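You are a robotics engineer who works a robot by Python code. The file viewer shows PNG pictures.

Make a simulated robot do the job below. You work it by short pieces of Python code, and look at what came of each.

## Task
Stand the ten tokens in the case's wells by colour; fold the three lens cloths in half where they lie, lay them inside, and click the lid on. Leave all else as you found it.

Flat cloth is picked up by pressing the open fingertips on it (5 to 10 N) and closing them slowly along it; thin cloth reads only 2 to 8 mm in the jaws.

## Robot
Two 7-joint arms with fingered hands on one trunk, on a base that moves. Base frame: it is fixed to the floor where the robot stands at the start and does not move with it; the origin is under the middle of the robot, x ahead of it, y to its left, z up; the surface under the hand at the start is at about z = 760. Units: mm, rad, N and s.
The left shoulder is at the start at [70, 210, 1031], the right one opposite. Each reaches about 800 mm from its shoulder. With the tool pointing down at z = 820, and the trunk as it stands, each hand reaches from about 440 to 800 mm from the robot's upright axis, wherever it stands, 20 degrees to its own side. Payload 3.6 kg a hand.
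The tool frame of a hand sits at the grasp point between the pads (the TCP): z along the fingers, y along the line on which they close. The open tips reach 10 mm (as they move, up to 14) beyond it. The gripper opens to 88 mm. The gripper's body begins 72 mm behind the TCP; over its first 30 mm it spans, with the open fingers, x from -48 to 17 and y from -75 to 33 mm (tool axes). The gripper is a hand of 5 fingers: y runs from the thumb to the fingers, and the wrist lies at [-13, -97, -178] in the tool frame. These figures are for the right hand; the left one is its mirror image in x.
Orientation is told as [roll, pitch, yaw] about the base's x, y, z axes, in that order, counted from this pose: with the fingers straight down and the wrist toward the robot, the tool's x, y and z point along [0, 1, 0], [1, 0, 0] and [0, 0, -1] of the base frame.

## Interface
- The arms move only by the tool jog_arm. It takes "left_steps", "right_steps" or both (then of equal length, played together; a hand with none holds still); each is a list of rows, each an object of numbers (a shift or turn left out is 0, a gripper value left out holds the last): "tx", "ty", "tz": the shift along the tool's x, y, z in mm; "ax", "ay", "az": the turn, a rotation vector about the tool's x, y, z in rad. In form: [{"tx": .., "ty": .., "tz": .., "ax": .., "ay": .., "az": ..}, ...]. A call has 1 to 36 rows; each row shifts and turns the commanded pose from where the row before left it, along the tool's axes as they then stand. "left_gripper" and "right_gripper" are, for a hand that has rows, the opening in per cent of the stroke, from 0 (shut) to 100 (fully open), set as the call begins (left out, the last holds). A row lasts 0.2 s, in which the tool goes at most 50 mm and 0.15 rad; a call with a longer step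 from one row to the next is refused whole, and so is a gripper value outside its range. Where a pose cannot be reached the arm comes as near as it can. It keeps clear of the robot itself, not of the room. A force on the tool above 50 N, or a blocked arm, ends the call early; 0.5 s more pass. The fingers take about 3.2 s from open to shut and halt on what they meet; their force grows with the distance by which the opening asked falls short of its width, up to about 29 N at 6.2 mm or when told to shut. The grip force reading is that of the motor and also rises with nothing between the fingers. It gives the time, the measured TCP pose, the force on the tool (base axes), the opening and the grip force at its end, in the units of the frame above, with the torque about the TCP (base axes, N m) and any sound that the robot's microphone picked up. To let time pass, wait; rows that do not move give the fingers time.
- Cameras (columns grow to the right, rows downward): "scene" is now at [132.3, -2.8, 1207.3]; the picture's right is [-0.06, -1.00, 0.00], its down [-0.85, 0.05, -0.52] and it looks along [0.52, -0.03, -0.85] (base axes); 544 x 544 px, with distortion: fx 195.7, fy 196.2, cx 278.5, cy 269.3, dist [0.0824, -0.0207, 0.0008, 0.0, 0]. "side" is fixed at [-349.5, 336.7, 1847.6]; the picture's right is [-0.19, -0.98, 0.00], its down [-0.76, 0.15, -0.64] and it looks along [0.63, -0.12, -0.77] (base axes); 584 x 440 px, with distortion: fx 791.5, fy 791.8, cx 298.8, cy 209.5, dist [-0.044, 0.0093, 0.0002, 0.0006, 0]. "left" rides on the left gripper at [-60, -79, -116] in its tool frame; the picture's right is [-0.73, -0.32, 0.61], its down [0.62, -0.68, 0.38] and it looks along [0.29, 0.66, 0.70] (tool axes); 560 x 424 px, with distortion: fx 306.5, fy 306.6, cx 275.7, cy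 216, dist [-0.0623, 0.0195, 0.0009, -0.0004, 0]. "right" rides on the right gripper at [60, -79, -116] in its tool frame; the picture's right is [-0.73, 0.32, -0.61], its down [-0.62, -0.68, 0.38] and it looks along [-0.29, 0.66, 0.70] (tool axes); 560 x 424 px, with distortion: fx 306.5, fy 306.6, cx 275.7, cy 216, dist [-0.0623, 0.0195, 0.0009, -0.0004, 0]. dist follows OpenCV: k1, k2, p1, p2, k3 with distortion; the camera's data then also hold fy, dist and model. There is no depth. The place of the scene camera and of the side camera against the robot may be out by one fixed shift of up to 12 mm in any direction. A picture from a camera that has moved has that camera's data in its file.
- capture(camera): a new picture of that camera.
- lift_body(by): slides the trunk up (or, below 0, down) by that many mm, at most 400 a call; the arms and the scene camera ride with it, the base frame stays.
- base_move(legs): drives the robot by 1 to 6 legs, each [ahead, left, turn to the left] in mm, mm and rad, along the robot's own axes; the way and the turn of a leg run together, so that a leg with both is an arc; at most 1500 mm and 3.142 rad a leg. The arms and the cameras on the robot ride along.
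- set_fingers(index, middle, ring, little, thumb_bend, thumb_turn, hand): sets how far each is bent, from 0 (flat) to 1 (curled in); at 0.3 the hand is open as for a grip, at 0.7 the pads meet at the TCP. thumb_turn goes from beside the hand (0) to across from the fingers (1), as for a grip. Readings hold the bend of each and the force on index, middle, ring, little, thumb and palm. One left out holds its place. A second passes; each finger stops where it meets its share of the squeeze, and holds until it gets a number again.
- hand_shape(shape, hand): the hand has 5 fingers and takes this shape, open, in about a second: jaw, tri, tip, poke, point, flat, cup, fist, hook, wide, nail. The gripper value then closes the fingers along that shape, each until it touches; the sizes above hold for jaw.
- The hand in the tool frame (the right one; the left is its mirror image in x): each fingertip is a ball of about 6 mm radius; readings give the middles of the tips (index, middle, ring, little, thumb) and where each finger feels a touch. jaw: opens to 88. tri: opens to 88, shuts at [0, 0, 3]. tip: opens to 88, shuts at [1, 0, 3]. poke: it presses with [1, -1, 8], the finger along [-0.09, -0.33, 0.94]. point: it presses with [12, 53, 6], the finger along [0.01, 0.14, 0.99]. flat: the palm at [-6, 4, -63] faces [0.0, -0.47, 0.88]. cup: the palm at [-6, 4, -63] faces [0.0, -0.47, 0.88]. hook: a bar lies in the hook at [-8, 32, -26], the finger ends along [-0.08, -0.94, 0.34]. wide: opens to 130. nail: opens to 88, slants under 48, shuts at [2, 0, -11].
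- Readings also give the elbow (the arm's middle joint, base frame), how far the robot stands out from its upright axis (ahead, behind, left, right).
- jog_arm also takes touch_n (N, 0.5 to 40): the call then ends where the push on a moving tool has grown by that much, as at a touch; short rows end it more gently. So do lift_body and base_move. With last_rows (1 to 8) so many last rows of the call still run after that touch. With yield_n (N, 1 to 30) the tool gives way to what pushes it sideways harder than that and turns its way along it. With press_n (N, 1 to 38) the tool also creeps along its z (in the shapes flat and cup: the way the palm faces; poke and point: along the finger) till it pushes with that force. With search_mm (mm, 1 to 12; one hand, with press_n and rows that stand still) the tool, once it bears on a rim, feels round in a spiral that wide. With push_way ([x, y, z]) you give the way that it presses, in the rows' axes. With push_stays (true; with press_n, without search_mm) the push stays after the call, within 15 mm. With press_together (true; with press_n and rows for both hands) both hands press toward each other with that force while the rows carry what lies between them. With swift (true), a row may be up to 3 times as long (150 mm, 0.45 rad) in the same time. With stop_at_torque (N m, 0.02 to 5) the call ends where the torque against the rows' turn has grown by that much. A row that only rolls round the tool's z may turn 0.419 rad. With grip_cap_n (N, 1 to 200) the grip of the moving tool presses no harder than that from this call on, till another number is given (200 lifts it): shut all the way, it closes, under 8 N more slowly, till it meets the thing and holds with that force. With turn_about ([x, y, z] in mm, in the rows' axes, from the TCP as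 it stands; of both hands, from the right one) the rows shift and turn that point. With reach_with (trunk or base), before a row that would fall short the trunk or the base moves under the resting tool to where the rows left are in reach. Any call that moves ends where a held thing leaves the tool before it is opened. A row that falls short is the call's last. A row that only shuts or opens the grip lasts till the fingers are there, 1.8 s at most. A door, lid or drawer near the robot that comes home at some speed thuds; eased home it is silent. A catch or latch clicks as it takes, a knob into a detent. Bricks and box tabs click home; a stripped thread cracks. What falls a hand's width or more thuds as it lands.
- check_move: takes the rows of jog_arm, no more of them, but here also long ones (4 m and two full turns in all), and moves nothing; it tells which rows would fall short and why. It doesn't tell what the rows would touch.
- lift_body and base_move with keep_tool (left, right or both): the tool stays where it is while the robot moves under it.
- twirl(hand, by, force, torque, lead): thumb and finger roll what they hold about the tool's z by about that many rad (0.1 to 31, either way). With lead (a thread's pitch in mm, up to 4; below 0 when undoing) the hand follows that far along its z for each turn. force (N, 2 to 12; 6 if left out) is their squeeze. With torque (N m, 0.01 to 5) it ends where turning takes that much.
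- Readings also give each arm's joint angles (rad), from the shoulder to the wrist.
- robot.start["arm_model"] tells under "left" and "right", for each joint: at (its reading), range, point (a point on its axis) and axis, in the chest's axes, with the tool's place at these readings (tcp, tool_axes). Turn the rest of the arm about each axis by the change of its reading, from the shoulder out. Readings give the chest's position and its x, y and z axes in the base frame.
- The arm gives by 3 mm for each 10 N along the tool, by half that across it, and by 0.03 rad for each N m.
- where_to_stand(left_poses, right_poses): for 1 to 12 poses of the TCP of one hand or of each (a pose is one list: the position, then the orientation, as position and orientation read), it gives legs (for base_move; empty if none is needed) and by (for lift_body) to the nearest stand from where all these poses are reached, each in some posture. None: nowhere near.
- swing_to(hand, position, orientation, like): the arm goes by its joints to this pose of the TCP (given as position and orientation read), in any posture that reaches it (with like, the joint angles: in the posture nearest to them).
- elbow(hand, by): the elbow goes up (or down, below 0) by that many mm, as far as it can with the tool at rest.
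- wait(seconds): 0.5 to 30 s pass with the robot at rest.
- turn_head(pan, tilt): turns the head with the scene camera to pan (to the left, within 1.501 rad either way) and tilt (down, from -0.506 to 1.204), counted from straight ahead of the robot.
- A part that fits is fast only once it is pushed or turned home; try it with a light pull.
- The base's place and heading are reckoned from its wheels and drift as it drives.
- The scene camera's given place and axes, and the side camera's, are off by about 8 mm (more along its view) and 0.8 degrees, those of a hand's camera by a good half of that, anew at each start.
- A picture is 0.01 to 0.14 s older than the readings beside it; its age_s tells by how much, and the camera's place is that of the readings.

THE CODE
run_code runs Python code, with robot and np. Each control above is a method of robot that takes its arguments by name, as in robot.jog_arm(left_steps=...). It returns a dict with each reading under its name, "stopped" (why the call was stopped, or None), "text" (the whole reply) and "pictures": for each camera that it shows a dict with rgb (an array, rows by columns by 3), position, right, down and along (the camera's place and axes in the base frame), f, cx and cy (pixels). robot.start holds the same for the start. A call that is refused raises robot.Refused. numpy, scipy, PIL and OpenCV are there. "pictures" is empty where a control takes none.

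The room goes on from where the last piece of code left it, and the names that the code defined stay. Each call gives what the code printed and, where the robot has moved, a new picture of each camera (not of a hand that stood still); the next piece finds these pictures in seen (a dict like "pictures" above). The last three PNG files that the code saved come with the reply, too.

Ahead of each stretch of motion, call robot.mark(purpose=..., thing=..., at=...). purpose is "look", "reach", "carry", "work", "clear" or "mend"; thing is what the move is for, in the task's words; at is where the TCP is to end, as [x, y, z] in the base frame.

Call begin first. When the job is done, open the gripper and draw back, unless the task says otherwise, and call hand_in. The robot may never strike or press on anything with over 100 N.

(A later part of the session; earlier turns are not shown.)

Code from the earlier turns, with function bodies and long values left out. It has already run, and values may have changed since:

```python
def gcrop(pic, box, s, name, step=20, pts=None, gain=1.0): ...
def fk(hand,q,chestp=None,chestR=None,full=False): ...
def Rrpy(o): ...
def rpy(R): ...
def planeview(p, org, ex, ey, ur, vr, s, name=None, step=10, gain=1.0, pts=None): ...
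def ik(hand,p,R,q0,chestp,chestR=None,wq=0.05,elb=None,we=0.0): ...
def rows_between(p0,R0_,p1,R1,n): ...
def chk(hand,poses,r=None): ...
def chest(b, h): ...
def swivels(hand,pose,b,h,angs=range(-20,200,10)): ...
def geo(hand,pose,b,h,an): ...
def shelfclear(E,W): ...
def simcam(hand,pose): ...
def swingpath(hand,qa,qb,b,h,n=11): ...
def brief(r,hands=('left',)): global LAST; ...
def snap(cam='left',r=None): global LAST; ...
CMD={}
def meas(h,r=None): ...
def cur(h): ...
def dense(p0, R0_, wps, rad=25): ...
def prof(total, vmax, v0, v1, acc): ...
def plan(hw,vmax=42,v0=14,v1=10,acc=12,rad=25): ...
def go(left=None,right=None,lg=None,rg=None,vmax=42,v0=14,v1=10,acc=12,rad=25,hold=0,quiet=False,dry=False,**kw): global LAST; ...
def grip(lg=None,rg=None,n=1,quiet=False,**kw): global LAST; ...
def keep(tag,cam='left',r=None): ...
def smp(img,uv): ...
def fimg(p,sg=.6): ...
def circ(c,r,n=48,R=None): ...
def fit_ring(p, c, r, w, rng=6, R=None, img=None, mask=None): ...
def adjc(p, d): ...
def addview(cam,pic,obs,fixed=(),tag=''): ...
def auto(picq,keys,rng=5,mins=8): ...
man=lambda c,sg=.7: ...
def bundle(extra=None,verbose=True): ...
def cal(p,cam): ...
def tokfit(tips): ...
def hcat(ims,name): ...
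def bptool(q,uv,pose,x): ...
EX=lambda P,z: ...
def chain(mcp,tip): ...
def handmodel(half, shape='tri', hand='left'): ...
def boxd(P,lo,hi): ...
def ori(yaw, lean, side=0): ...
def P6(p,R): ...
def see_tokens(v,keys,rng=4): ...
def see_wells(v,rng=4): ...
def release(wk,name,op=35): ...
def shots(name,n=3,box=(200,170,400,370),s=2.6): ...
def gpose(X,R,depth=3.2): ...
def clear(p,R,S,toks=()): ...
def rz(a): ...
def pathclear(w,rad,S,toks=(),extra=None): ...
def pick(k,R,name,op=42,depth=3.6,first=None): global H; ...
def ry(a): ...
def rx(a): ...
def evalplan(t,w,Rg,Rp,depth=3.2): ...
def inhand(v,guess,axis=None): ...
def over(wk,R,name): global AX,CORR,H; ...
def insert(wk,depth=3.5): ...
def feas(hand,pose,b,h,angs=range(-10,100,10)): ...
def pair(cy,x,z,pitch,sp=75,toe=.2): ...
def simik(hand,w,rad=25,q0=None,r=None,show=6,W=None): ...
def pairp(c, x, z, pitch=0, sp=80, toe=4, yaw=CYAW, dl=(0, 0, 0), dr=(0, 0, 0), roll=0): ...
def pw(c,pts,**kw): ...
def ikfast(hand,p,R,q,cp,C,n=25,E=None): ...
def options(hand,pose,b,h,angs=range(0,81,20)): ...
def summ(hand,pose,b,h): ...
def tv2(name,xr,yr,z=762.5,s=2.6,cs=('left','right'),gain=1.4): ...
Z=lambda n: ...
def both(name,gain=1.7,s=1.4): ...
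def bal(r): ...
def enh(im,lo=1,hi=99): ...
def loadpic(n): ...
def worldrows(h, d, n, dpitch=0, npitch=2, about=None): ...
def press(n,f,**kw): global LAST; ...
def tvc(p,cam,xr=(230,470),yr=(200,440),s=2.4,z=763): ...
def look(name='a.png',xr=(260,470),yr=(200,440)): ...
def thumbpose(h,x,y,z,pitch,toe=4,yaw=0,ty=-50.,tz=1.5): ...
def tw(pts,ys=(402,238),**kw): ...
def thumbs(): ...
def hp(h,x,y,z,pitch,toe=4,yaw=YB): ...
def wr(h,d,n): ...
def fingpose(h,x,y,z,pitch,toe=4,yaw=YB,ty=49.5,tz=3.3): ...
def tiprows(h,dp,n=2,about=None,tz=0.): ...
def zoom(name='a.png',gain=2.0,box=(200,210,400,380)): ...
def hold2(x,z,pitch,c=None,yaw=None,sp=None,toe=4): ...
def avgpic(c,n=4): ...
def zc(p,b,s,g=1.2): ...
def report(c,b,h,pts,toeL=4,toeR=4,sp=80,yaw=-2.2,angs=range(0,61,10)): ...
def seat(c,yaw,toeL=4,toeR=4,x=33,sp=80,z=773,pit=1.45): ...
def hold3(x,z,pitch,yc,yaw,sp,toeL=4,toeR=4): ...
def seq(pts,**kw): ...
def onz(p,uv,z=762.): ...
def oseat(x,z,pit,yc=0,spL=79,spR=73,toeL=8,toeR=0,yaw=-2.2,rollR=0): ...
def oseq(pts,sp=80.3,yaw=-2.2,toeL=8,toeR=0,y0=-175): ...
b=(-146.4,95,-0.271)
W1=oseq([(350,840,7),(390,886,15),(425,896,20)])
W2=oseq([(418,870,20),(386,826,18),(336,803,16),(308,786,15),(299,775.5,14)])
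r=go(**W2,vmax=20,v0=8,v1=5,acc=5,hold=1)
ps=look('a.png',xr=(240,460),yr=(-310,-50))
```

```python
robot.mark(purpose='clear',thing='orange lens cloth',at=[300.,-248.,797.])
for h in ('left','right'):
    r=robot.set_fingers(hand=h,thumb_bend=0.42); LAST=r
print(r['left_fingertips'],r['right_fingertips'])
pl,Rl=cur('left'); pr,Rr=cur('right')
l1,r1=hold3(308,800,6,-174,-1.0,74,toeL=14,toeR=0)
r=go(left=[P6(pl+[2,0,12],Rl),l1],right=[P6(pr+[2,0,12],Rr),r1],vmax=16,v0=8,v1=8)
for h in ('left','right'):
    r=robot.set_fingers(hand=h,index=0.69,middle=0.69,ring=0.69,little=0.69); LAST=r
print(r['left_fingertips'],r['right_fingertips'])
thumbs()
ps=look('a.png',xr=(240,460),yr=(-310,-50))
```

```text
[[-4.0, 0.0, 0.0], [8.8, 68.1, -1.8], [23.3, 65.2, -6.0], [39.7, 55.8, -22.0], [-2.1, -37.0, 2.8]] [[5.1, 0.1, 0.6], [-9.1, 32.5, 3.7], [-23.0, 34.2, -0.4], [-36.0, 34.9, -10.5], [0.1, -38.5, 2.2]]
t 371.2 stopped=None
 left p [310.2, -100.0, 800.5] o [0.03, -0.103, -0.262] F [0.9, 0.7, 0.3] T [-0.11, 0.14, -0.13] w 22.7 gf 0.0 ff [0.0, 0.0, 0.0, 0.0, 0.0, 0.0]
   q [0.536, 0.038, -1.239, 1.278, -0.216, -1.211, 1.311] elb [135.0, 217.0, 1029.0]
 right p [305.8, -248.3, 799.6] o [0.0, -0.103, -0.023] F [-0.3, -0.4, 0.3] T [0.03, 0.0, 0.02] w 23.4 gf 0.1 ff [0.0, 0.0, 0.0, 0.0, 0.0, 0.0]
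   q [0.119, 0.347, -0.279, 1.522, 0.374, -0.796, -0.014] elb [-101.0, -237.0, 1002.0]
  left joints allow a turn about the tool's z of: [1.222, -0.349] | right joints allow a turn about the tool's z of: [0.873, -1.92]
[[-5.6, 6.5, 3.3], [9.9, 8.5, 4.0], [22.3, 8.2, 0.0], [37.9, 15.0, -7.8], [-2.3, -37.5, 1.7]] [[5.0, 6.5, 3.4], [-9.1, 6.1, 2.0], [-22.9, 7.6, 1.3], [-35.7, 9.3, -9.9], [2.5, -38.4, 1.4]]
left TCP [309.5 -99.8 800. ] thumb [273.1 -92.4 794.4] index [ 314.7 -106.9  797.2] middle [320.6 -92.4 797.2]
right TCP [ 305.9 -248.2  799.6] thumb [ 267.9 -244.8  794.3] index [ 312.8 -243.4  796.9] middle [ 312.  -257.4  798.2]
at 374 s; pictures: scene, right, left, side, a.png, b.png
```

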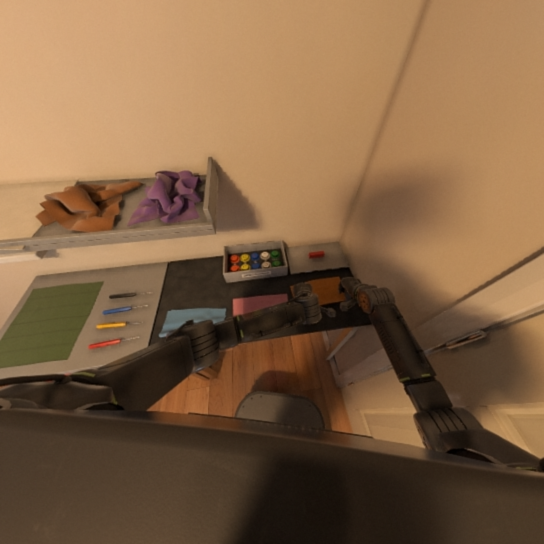

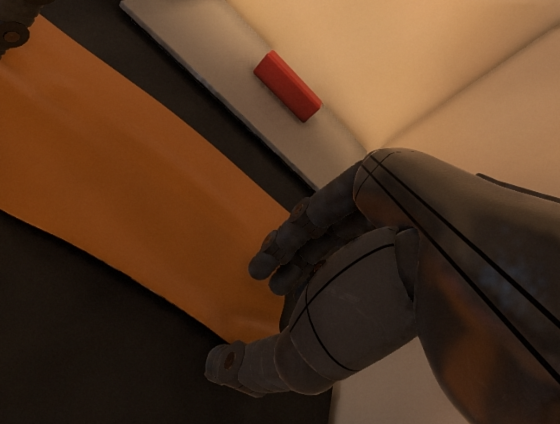

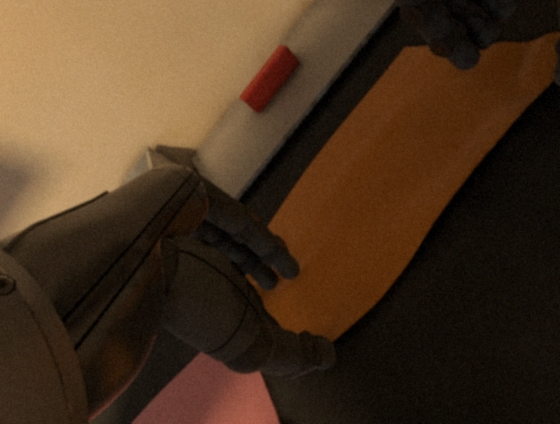

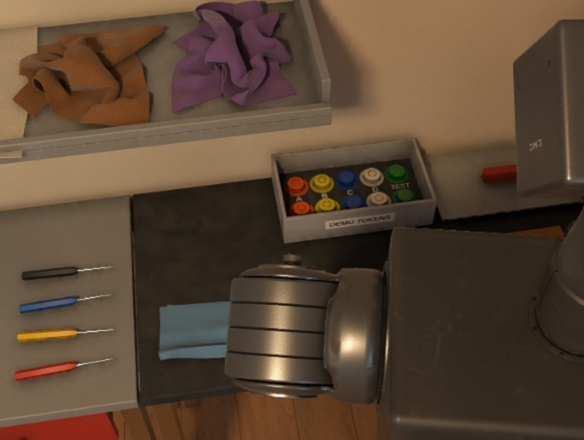

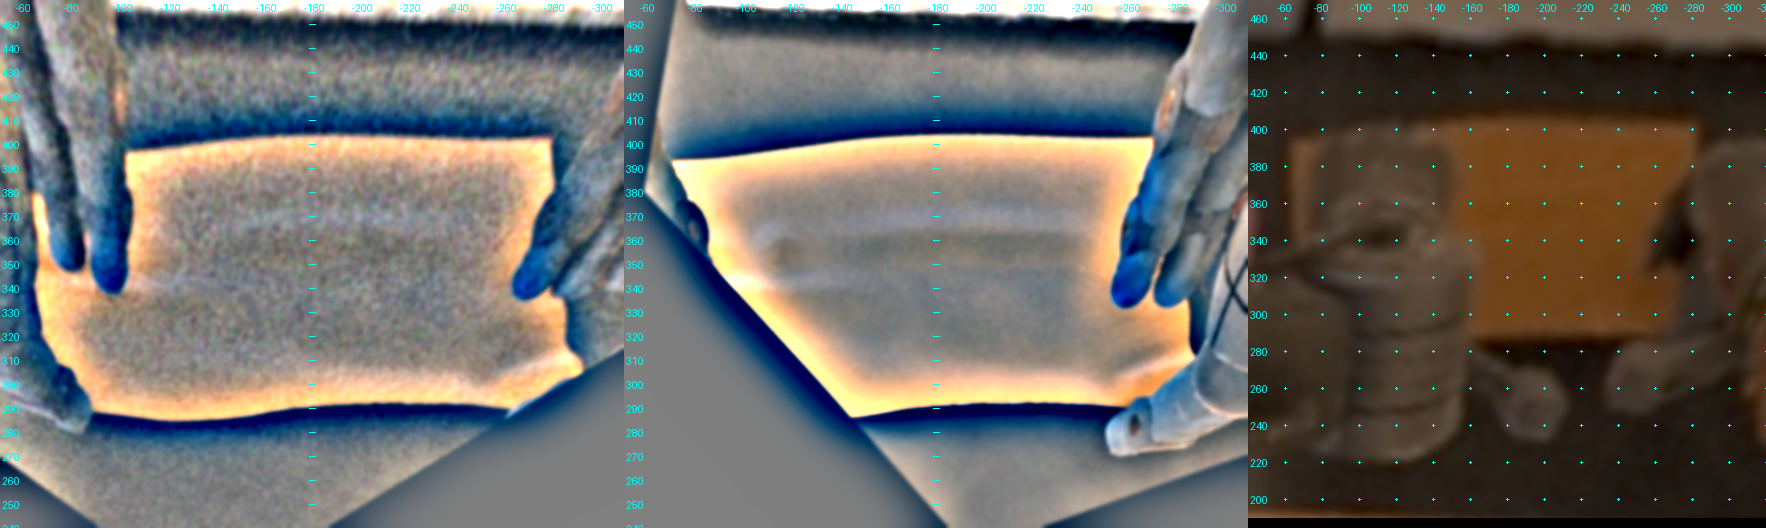

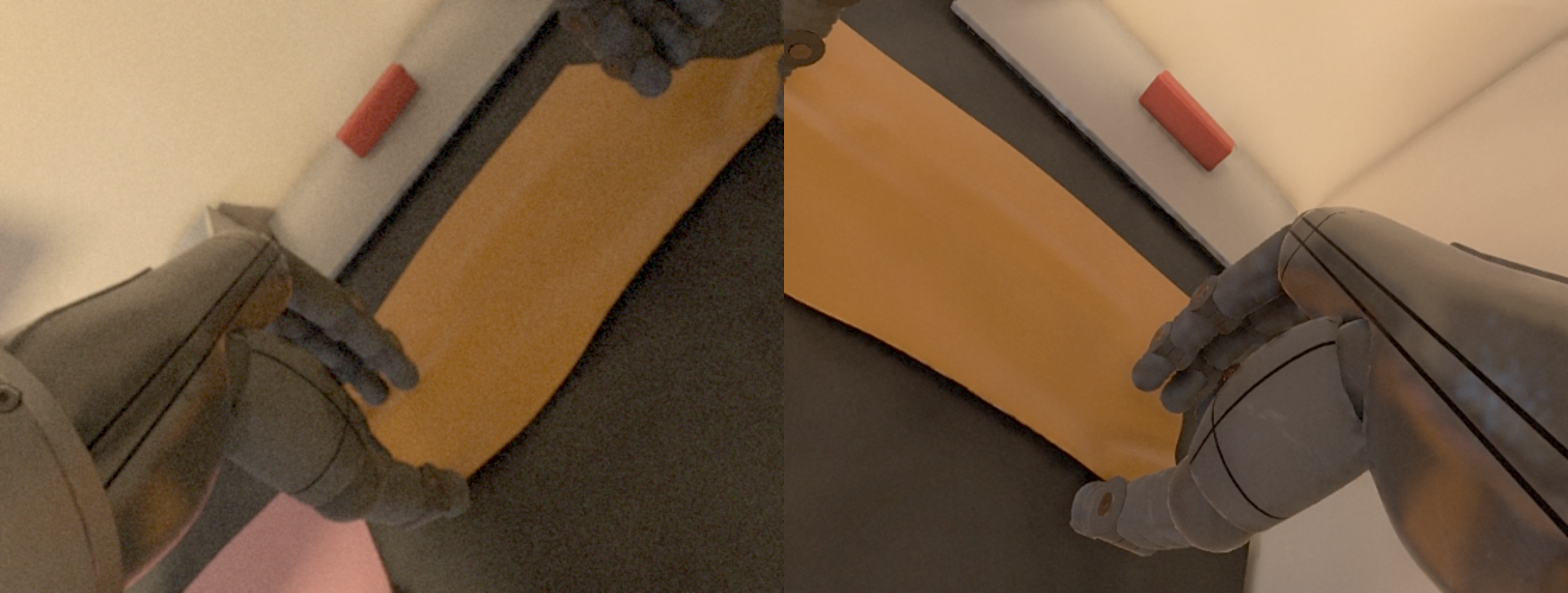

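```python
B0={h:(np.array(LAST[h+'_contact_force']),np.array(LAST[h+'_wrist_torque'])) for h in ('left','right')}
l2=hp('left',300,-100,774.5,3,toe=14,yaw=-1); r2=hp('right',304,-248,774.5,3,toe=0,yaw=-1)
robot.mark(purpose='reach',thing='orange lens cloth',at=[304.,-248.,771.])
r=go(left=[l2],right=[r2],vmax=12,v0=8,v1=4,quiet=True,grip_cap_n=13.)
rows=[dict(tz=1.3)]*2+Z(2)
o=press(3,3.5,l=rows,r=rows); thumbs()
zoom('a.png',box=(200,210,400,400))
```

```text
left z 771.4 pitch -0.051 F [ 0.6 -2.8  5.8] T [0.03 0.26 0.13] w 28.8 gf 3.1 tips [  6.5   3.3   7.2   3.1   8.2   0.  -37.    2.7] [0.1, 0.1, 0.1, 0.0, 5.6, 0.1]
right z 772.2 pitch -0.054 F [0.  0.9 0.2] T [-0.08  0.03 -0.06] w 29.9 gf 0.0 tips [  6.5   3.4   6.1   2.    7.6   1.3 -38.4   1.4] [0.1, 0.0, 0.1, 0.1, 0.0, 0.1]
left TCP [ 300.7 -100.9  771.4] thumb [264.8 -92.8 766.8] index [ 305.7 -108.   768.3] middle [310.2 -93.5 768.8]
right TCP [ 303.5 -248.7  772.2] thumb [ 265.3 -245.3  768.7] index [ 310.3 -243.8  769.2] middle [ 309.5 -257.9  770.5]
at 377 s; pictures: scene, right, left, side, a.png
```

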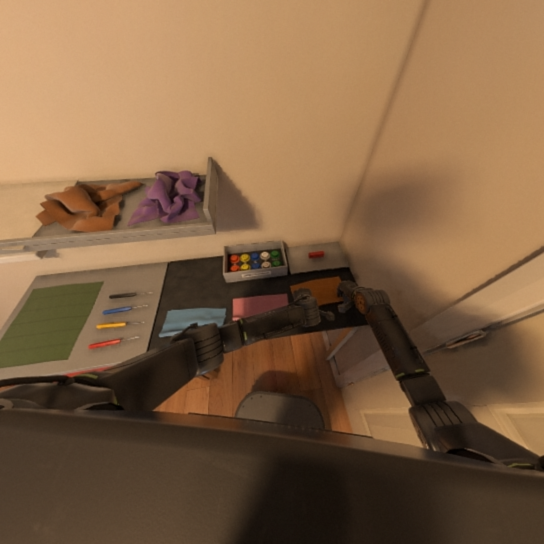

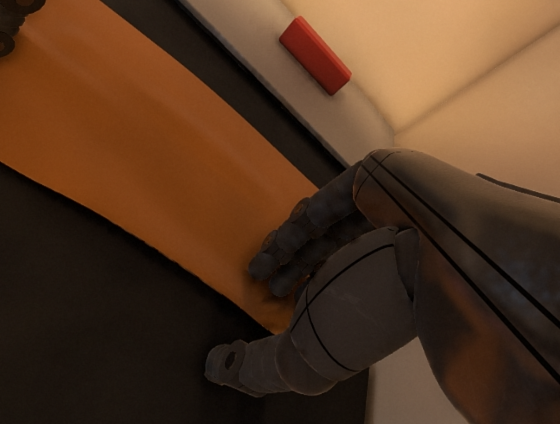

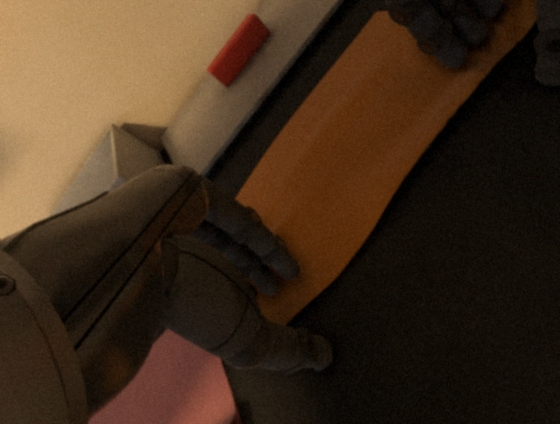

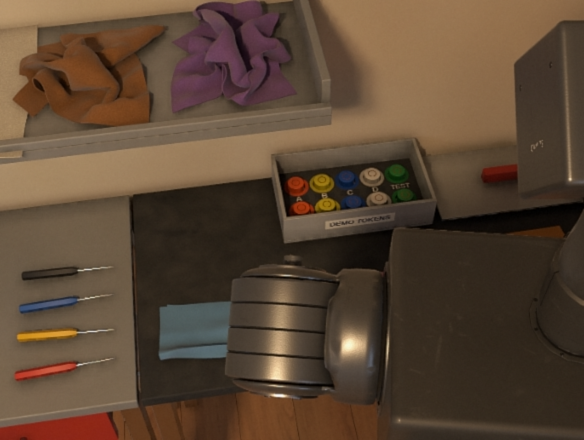

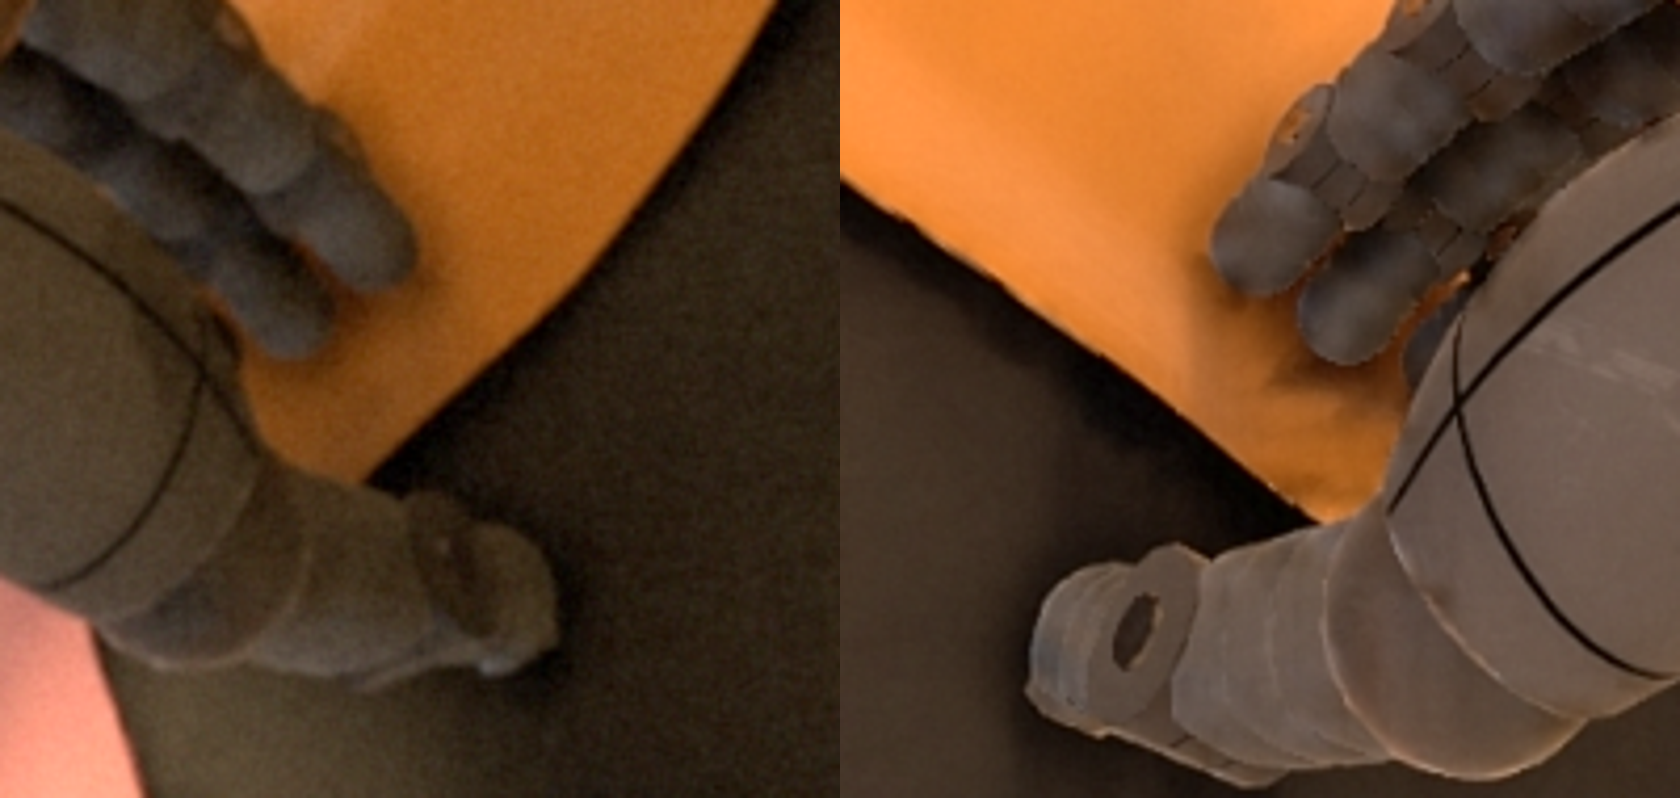

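```python
r=robot.jog_arm(left_steps=tiprows('left',0.06,n=3,about=(0,7,3),tz=1.2)+Z(3),right_steps=tiprows('right',0.055,n=3,about=(0,7,3),tz=2.4)+Z(3),press_n=4.); LAST=r; CMD.clear(); bal(r); thumbs()
if not r['stopped']:
    for h in ('left','right'):
        r=robot.set_fingers(hand=h,thumb_bend=0.58); LAST=r
    bal(r); thumbs()
zoom('a.png',box=(200,210,400,400))
```

```text
left z 770.8 pitch 0.004 F [ 0.7 -0.5  2.7] T [-0.02 -0.03  0.03] w 29.9 gf 0.1 tips [  6.5   3.3   7.2   3.1   8.2   0.  -37.    1.4] [0.1, 0.0, 0.0, 0.1, 0.1, 0.0]
right z 770.4 pitch 0.0 F [0.6 0.1 4.2] T [-0.04  0.01  0.01] w 28.8 gf 0.0 tips [  6.3   2.6   6.4   3.    7.6   1.3 -38.1   1.6] [0.0, 0.1, 0.1, 0.1, 0.1, 0.1]
left TCP [301.  -99.7 770.8] thumb [264.4 -93.3 769.5] index [ 305.9 -106.7  767.4] middle [310.4 -92.3 767.8]
right TCP [ 304.6 -248.8  770.4] thumb [ 266.6 -244.9  768.8] index [ 311.  -244.7  767.8] middle [ 310.8 -257.9  767.4]
left z 770.8 pitch 0.004 F [ 0.7 -0.5  2.9] T [-0.02 -0.03  0.02] w 14.0 gf 0.2 tips [  6.5   3.3   7.2   3.1   8.2   0.  -21.6   1.7] [0.0, 0.0, 0.1, 0.0, 0.0, 0.0]
right z 770.3 pitch 0.0 F [ 0.3 -0.4  4.5] T [0.01 0.   0.02] w 13.0 gf 0.0 tips [  6.3   2.6   6.4   3.    7.6   1.3 -22.1   2.8] [0.1, 0.0, 0.0, 0.1, 0.0, 0.0]
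left TCP [300.9 -99.7 770.8] thumb [278.7 -99.2 769.1] index [ 305.8 -106.7  767.4] middle [310.3 -92.3 767.8]
right TCP [ 304.7 -248.8  770.3] thumb [ 282.7 -243.5  767.5] index [ 311.1 -244.7  767.7] middle [ 310.9 -257.9  767.3]
at 380 s; pictures: scene, right, left, side, a.png
```

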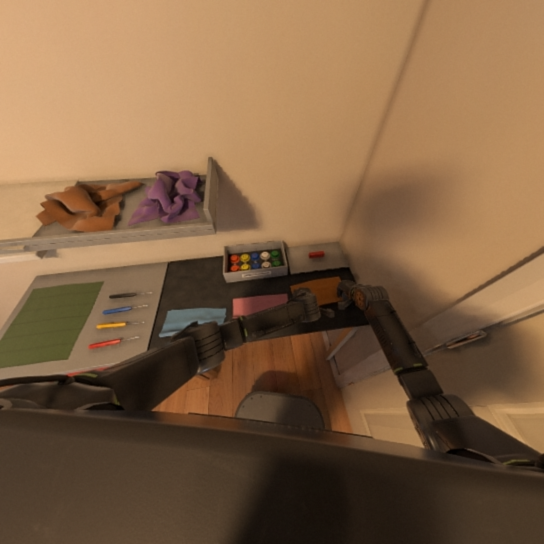

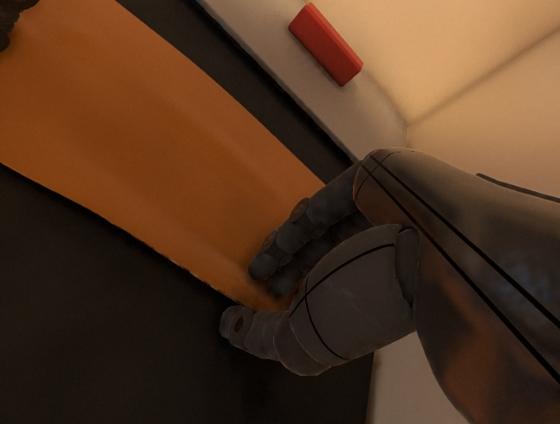

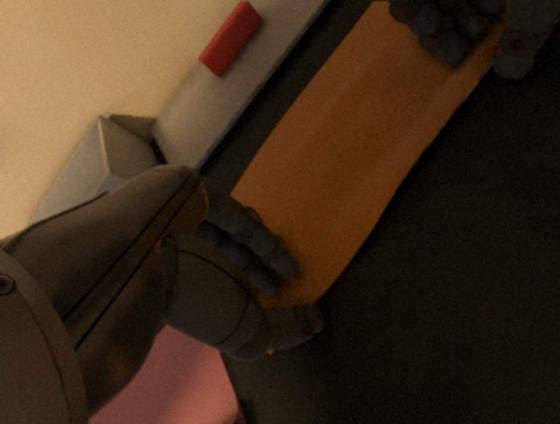

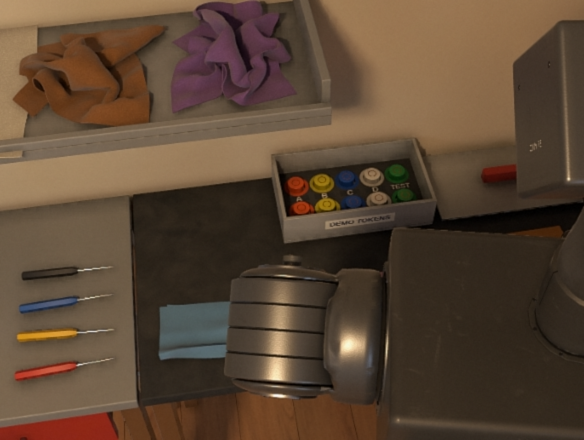

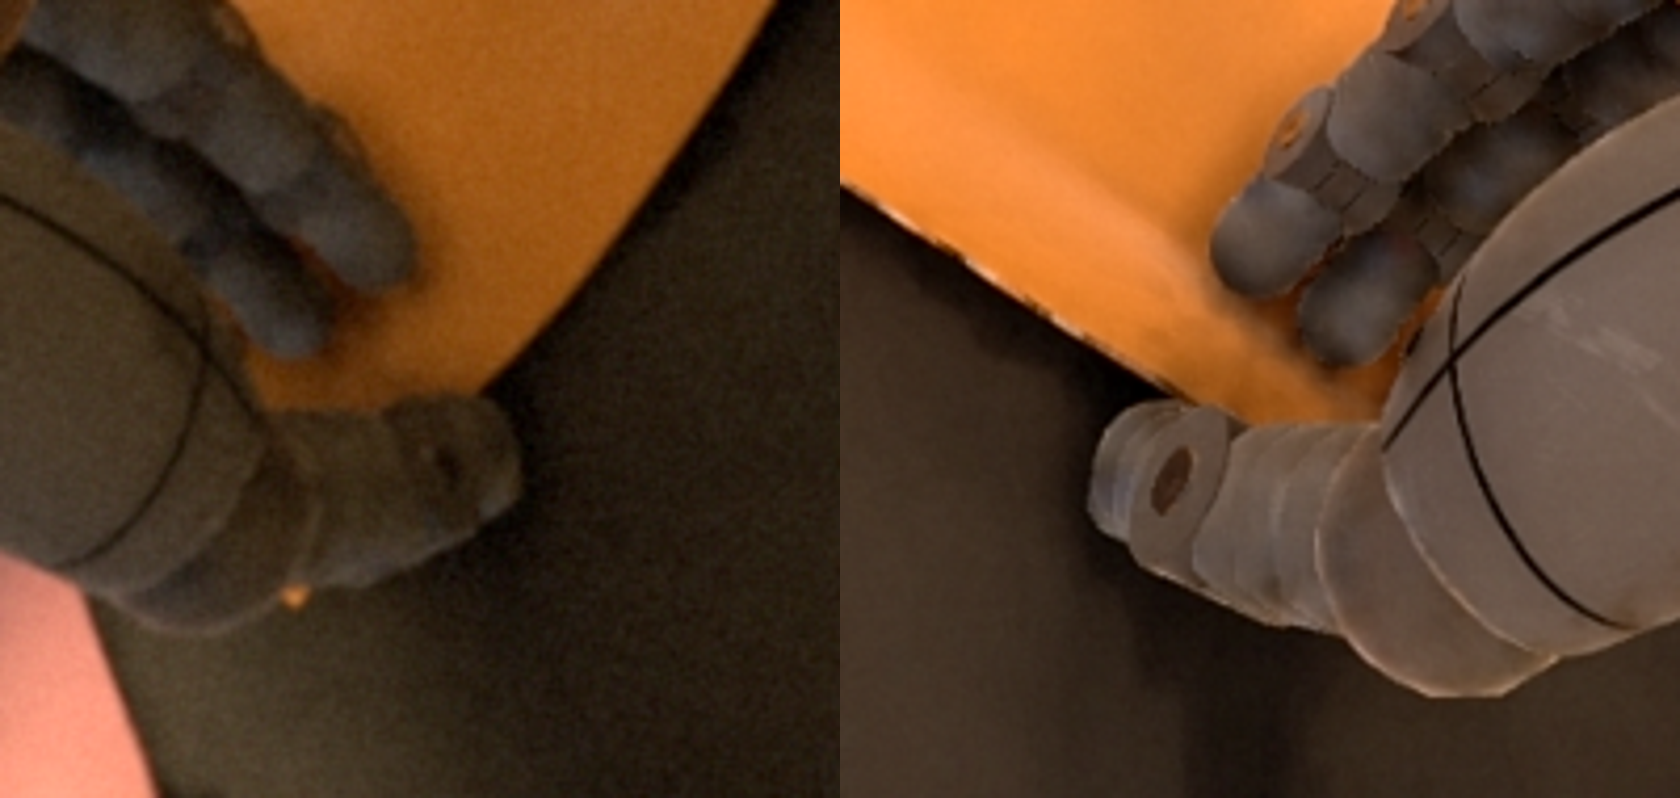

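```python
r=robot.jog_arm(left_steps=tiprows('left',-0.05,n=2,about=(0,7,3),tz=0.5)+Z(1),right_steps=Z(3),press_n=4.); LAST=r; CMD.clear(); bal(r)
if not r['stopped']:
    o=press(5,4.,left_gripper=0.,right_gripper=0.,grip_cap_n=13.); thumbs()
zoom('a.png',box=(200,210,400,400))
```

```text
left z 771.0 pitch -0.038 F [-3.  -1.7  5.7] T [0.04 0.18 0.08] w 13.0 gf 2.6 tips [  6.5   3.3   7.2   3.1   8.2   0.  -20.9   2.9] [0.1, 0.0, 0.0, 0.1, 5.9, 0.0]
right z 770.4 pitch -0.002 F [ 0.9 -0.2  4.1] T [-0.02 -0.01  0.01] w 13.3 gf 0.1 tips [  6.7   2.9   6.4   3.    7.6   1.3 -22.1   2.8] [0.0, 0.1, 0.0, 0.0, 0.0, 0.1]
left z 771.7 pitch -0.042 F [-0.1 -2.3  3.5] T [0.04 0.01 0.01] w 0.0 gf 13.0 tips [ 0.1  3.5 -0.5  3.6 -2.6 -0.4 -5.3  3.9] [0.1, 0.1, 0.0, 0.1, 0.1, 0.1]
right z 770.9 pitch 0.002 F [-0.1  2.6  4.2] T [-0.02  0.06  0.01] w 0.0 gf 13.1 tips [  1.5   3.2  -1.4   3.3  -0.8   0.6 -10.1   4. ] [0.0, 0.0, 0.0, 0.0, 1.7, 0.0]
left TCP [ 300.5 -100.4  771.7] thumb [295.4 -99.8 767.6] index [ 299.2 -106.1  768.1] middle [303.  -89.9 768.3]
right TCP [ 304.1 -247.5  770.9] thumb [ 294.  -248.5  766.9] index [ 305.6 -245.2  767.7] middle [ 302.5 -258.1  767.6]
at 384 s; pictures: scene, right, left, side, a.png
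```

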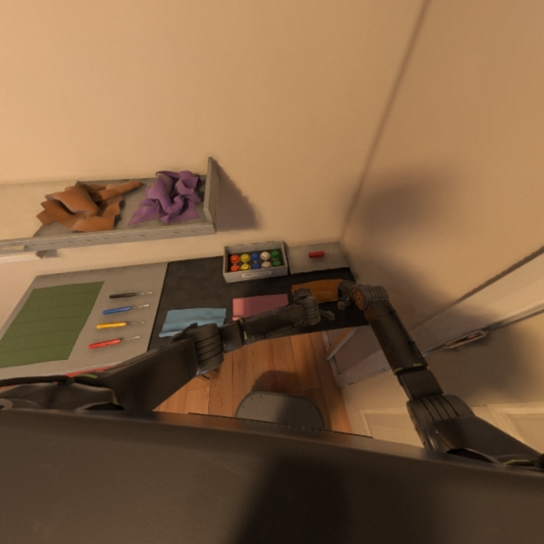

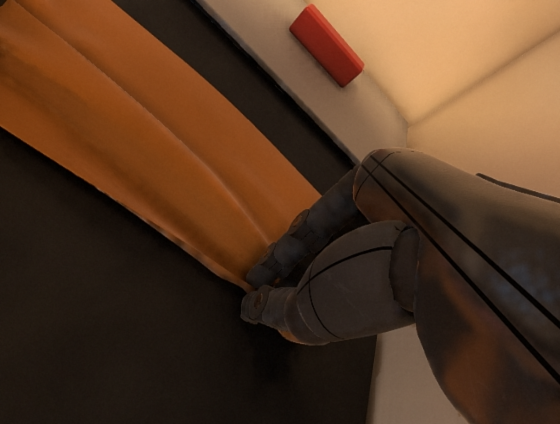

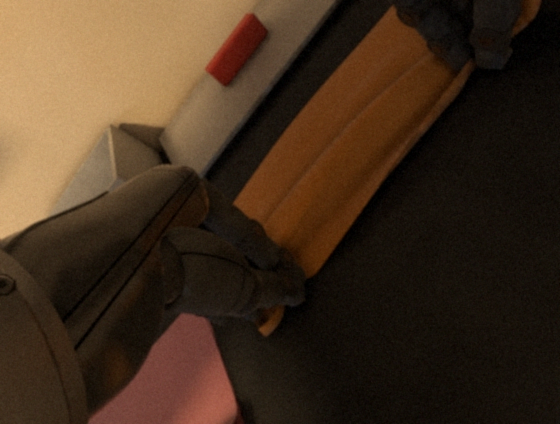

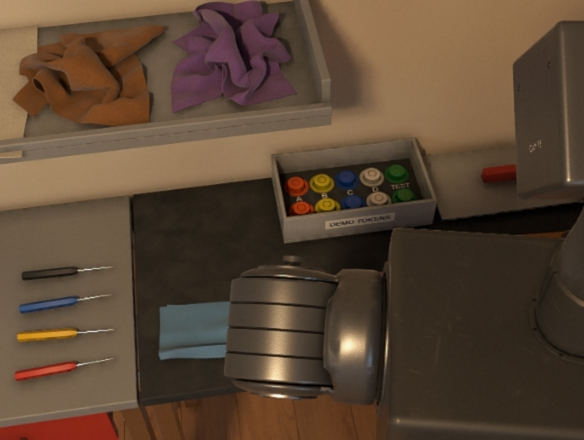

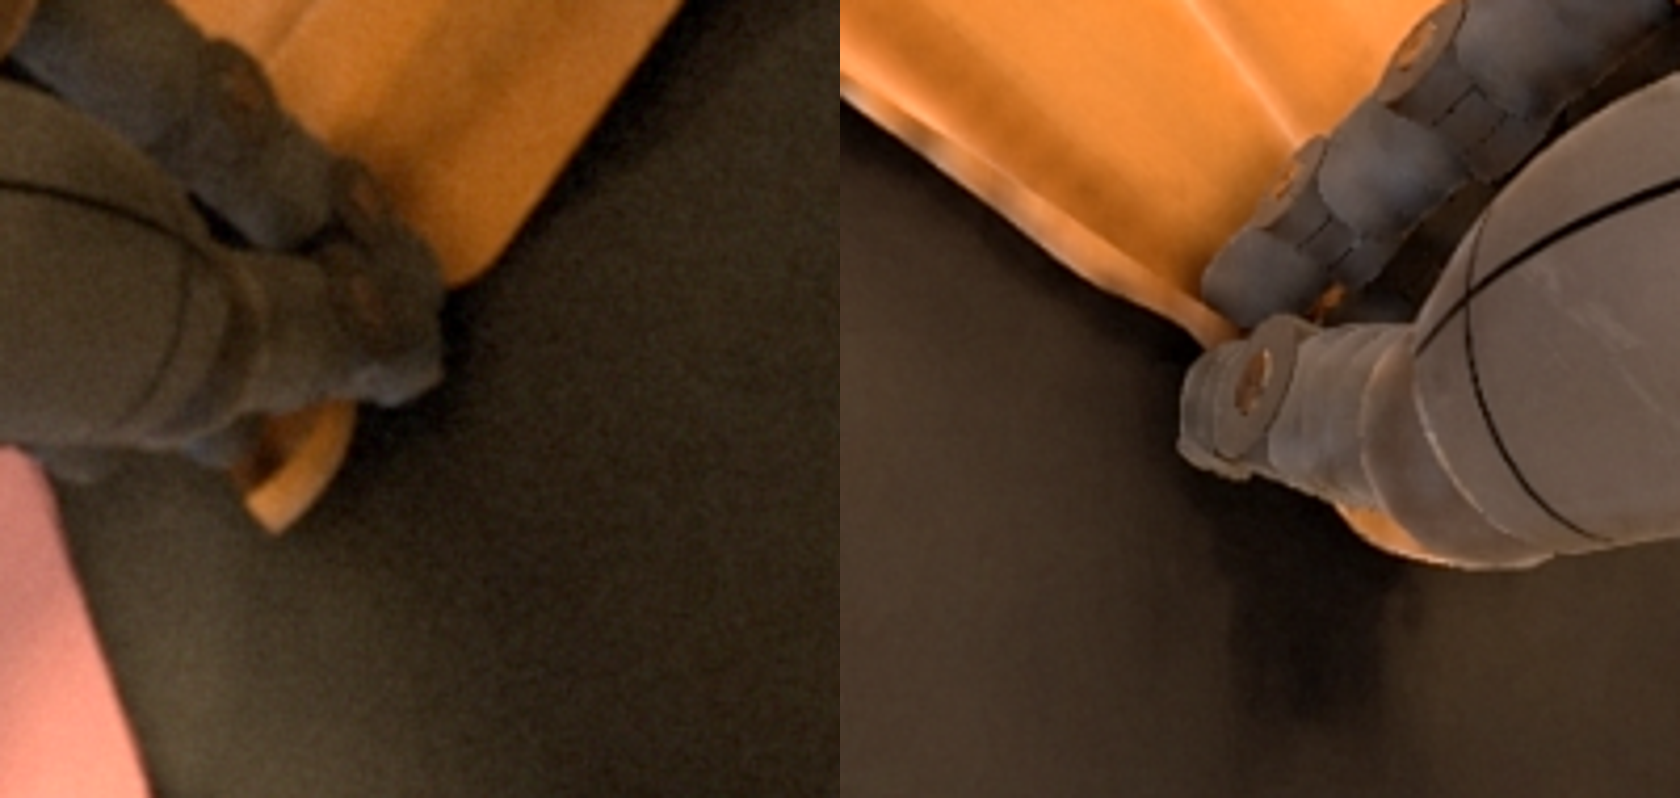

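```python
pl,Rl=meas('left'); pr,Rr=meas('right')
robot.mark(purpose='carry',thing='orange lens cloth',at=[float(v) for v in pr+[6,0,32]])
r=go(left=[P6(pl+[6,0,32],Rl)],right=[P6(pr+[6,0,32],Rr)],vmax=11,v0=5,v1=8,acc=4)
print(r['left_fingertips'],r['right_fingertips'])
ps=look('a.png',xr=(240,460),yr=(-310,-50))
```

```text
t 384.9 stopped=None
 left p [307.0, -99.4, 802.0] o [0.017, -0.04, -0.263] F [0.9, 1.0, 0.4] T [-0.12, 0.14, -0.13] w 0.0 gf 13.0 ff [0.0, 0.0, 0.0, 0.0, 0.0, 0.0]
   q [0.531, 0.037, -1.194, 1.29, -0.152, -1.222, 1.248] elb [135.0, 217.0, 1028.0]
 right p [310.2, -248.5, 801.4] o [0.002, 0.002, -0.023] F [-0.1, 0.2, -0.4] T [-0.02, -0.01, -0.02] w 0.0 gf 13.1 ff [0.0, 0.1, 0.1, 0.0, 0.0, 0.0]
   q [0.194, 0.339, -0.302, 1.482, 0.379, -0.929, -0.002] elb [-80.0, -240.0, 1007.0]
  left joints allow a turn about the tool's z of: [1.222, -0.349] | right joints allow a turn about the tool's z of: [0.873, -1.571]
[[-5.9, 0.1, 3.5], [10.7, -0.5, 3.6], [23.0, -2.6, -0.4], [35.2, 0.5, -11.0], [-0.8, -4.1, 3.7]] [[2.3, 1.5, 3.2], [-10.6, -0.8, 3.0], [-22.7, -0.8, 0.6], [-35.9, 0.8, -11.5], [-1.2, -10.1, 4.0]]
at 385 s; pictures: scene, right, left, side, a.png, b.png
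```

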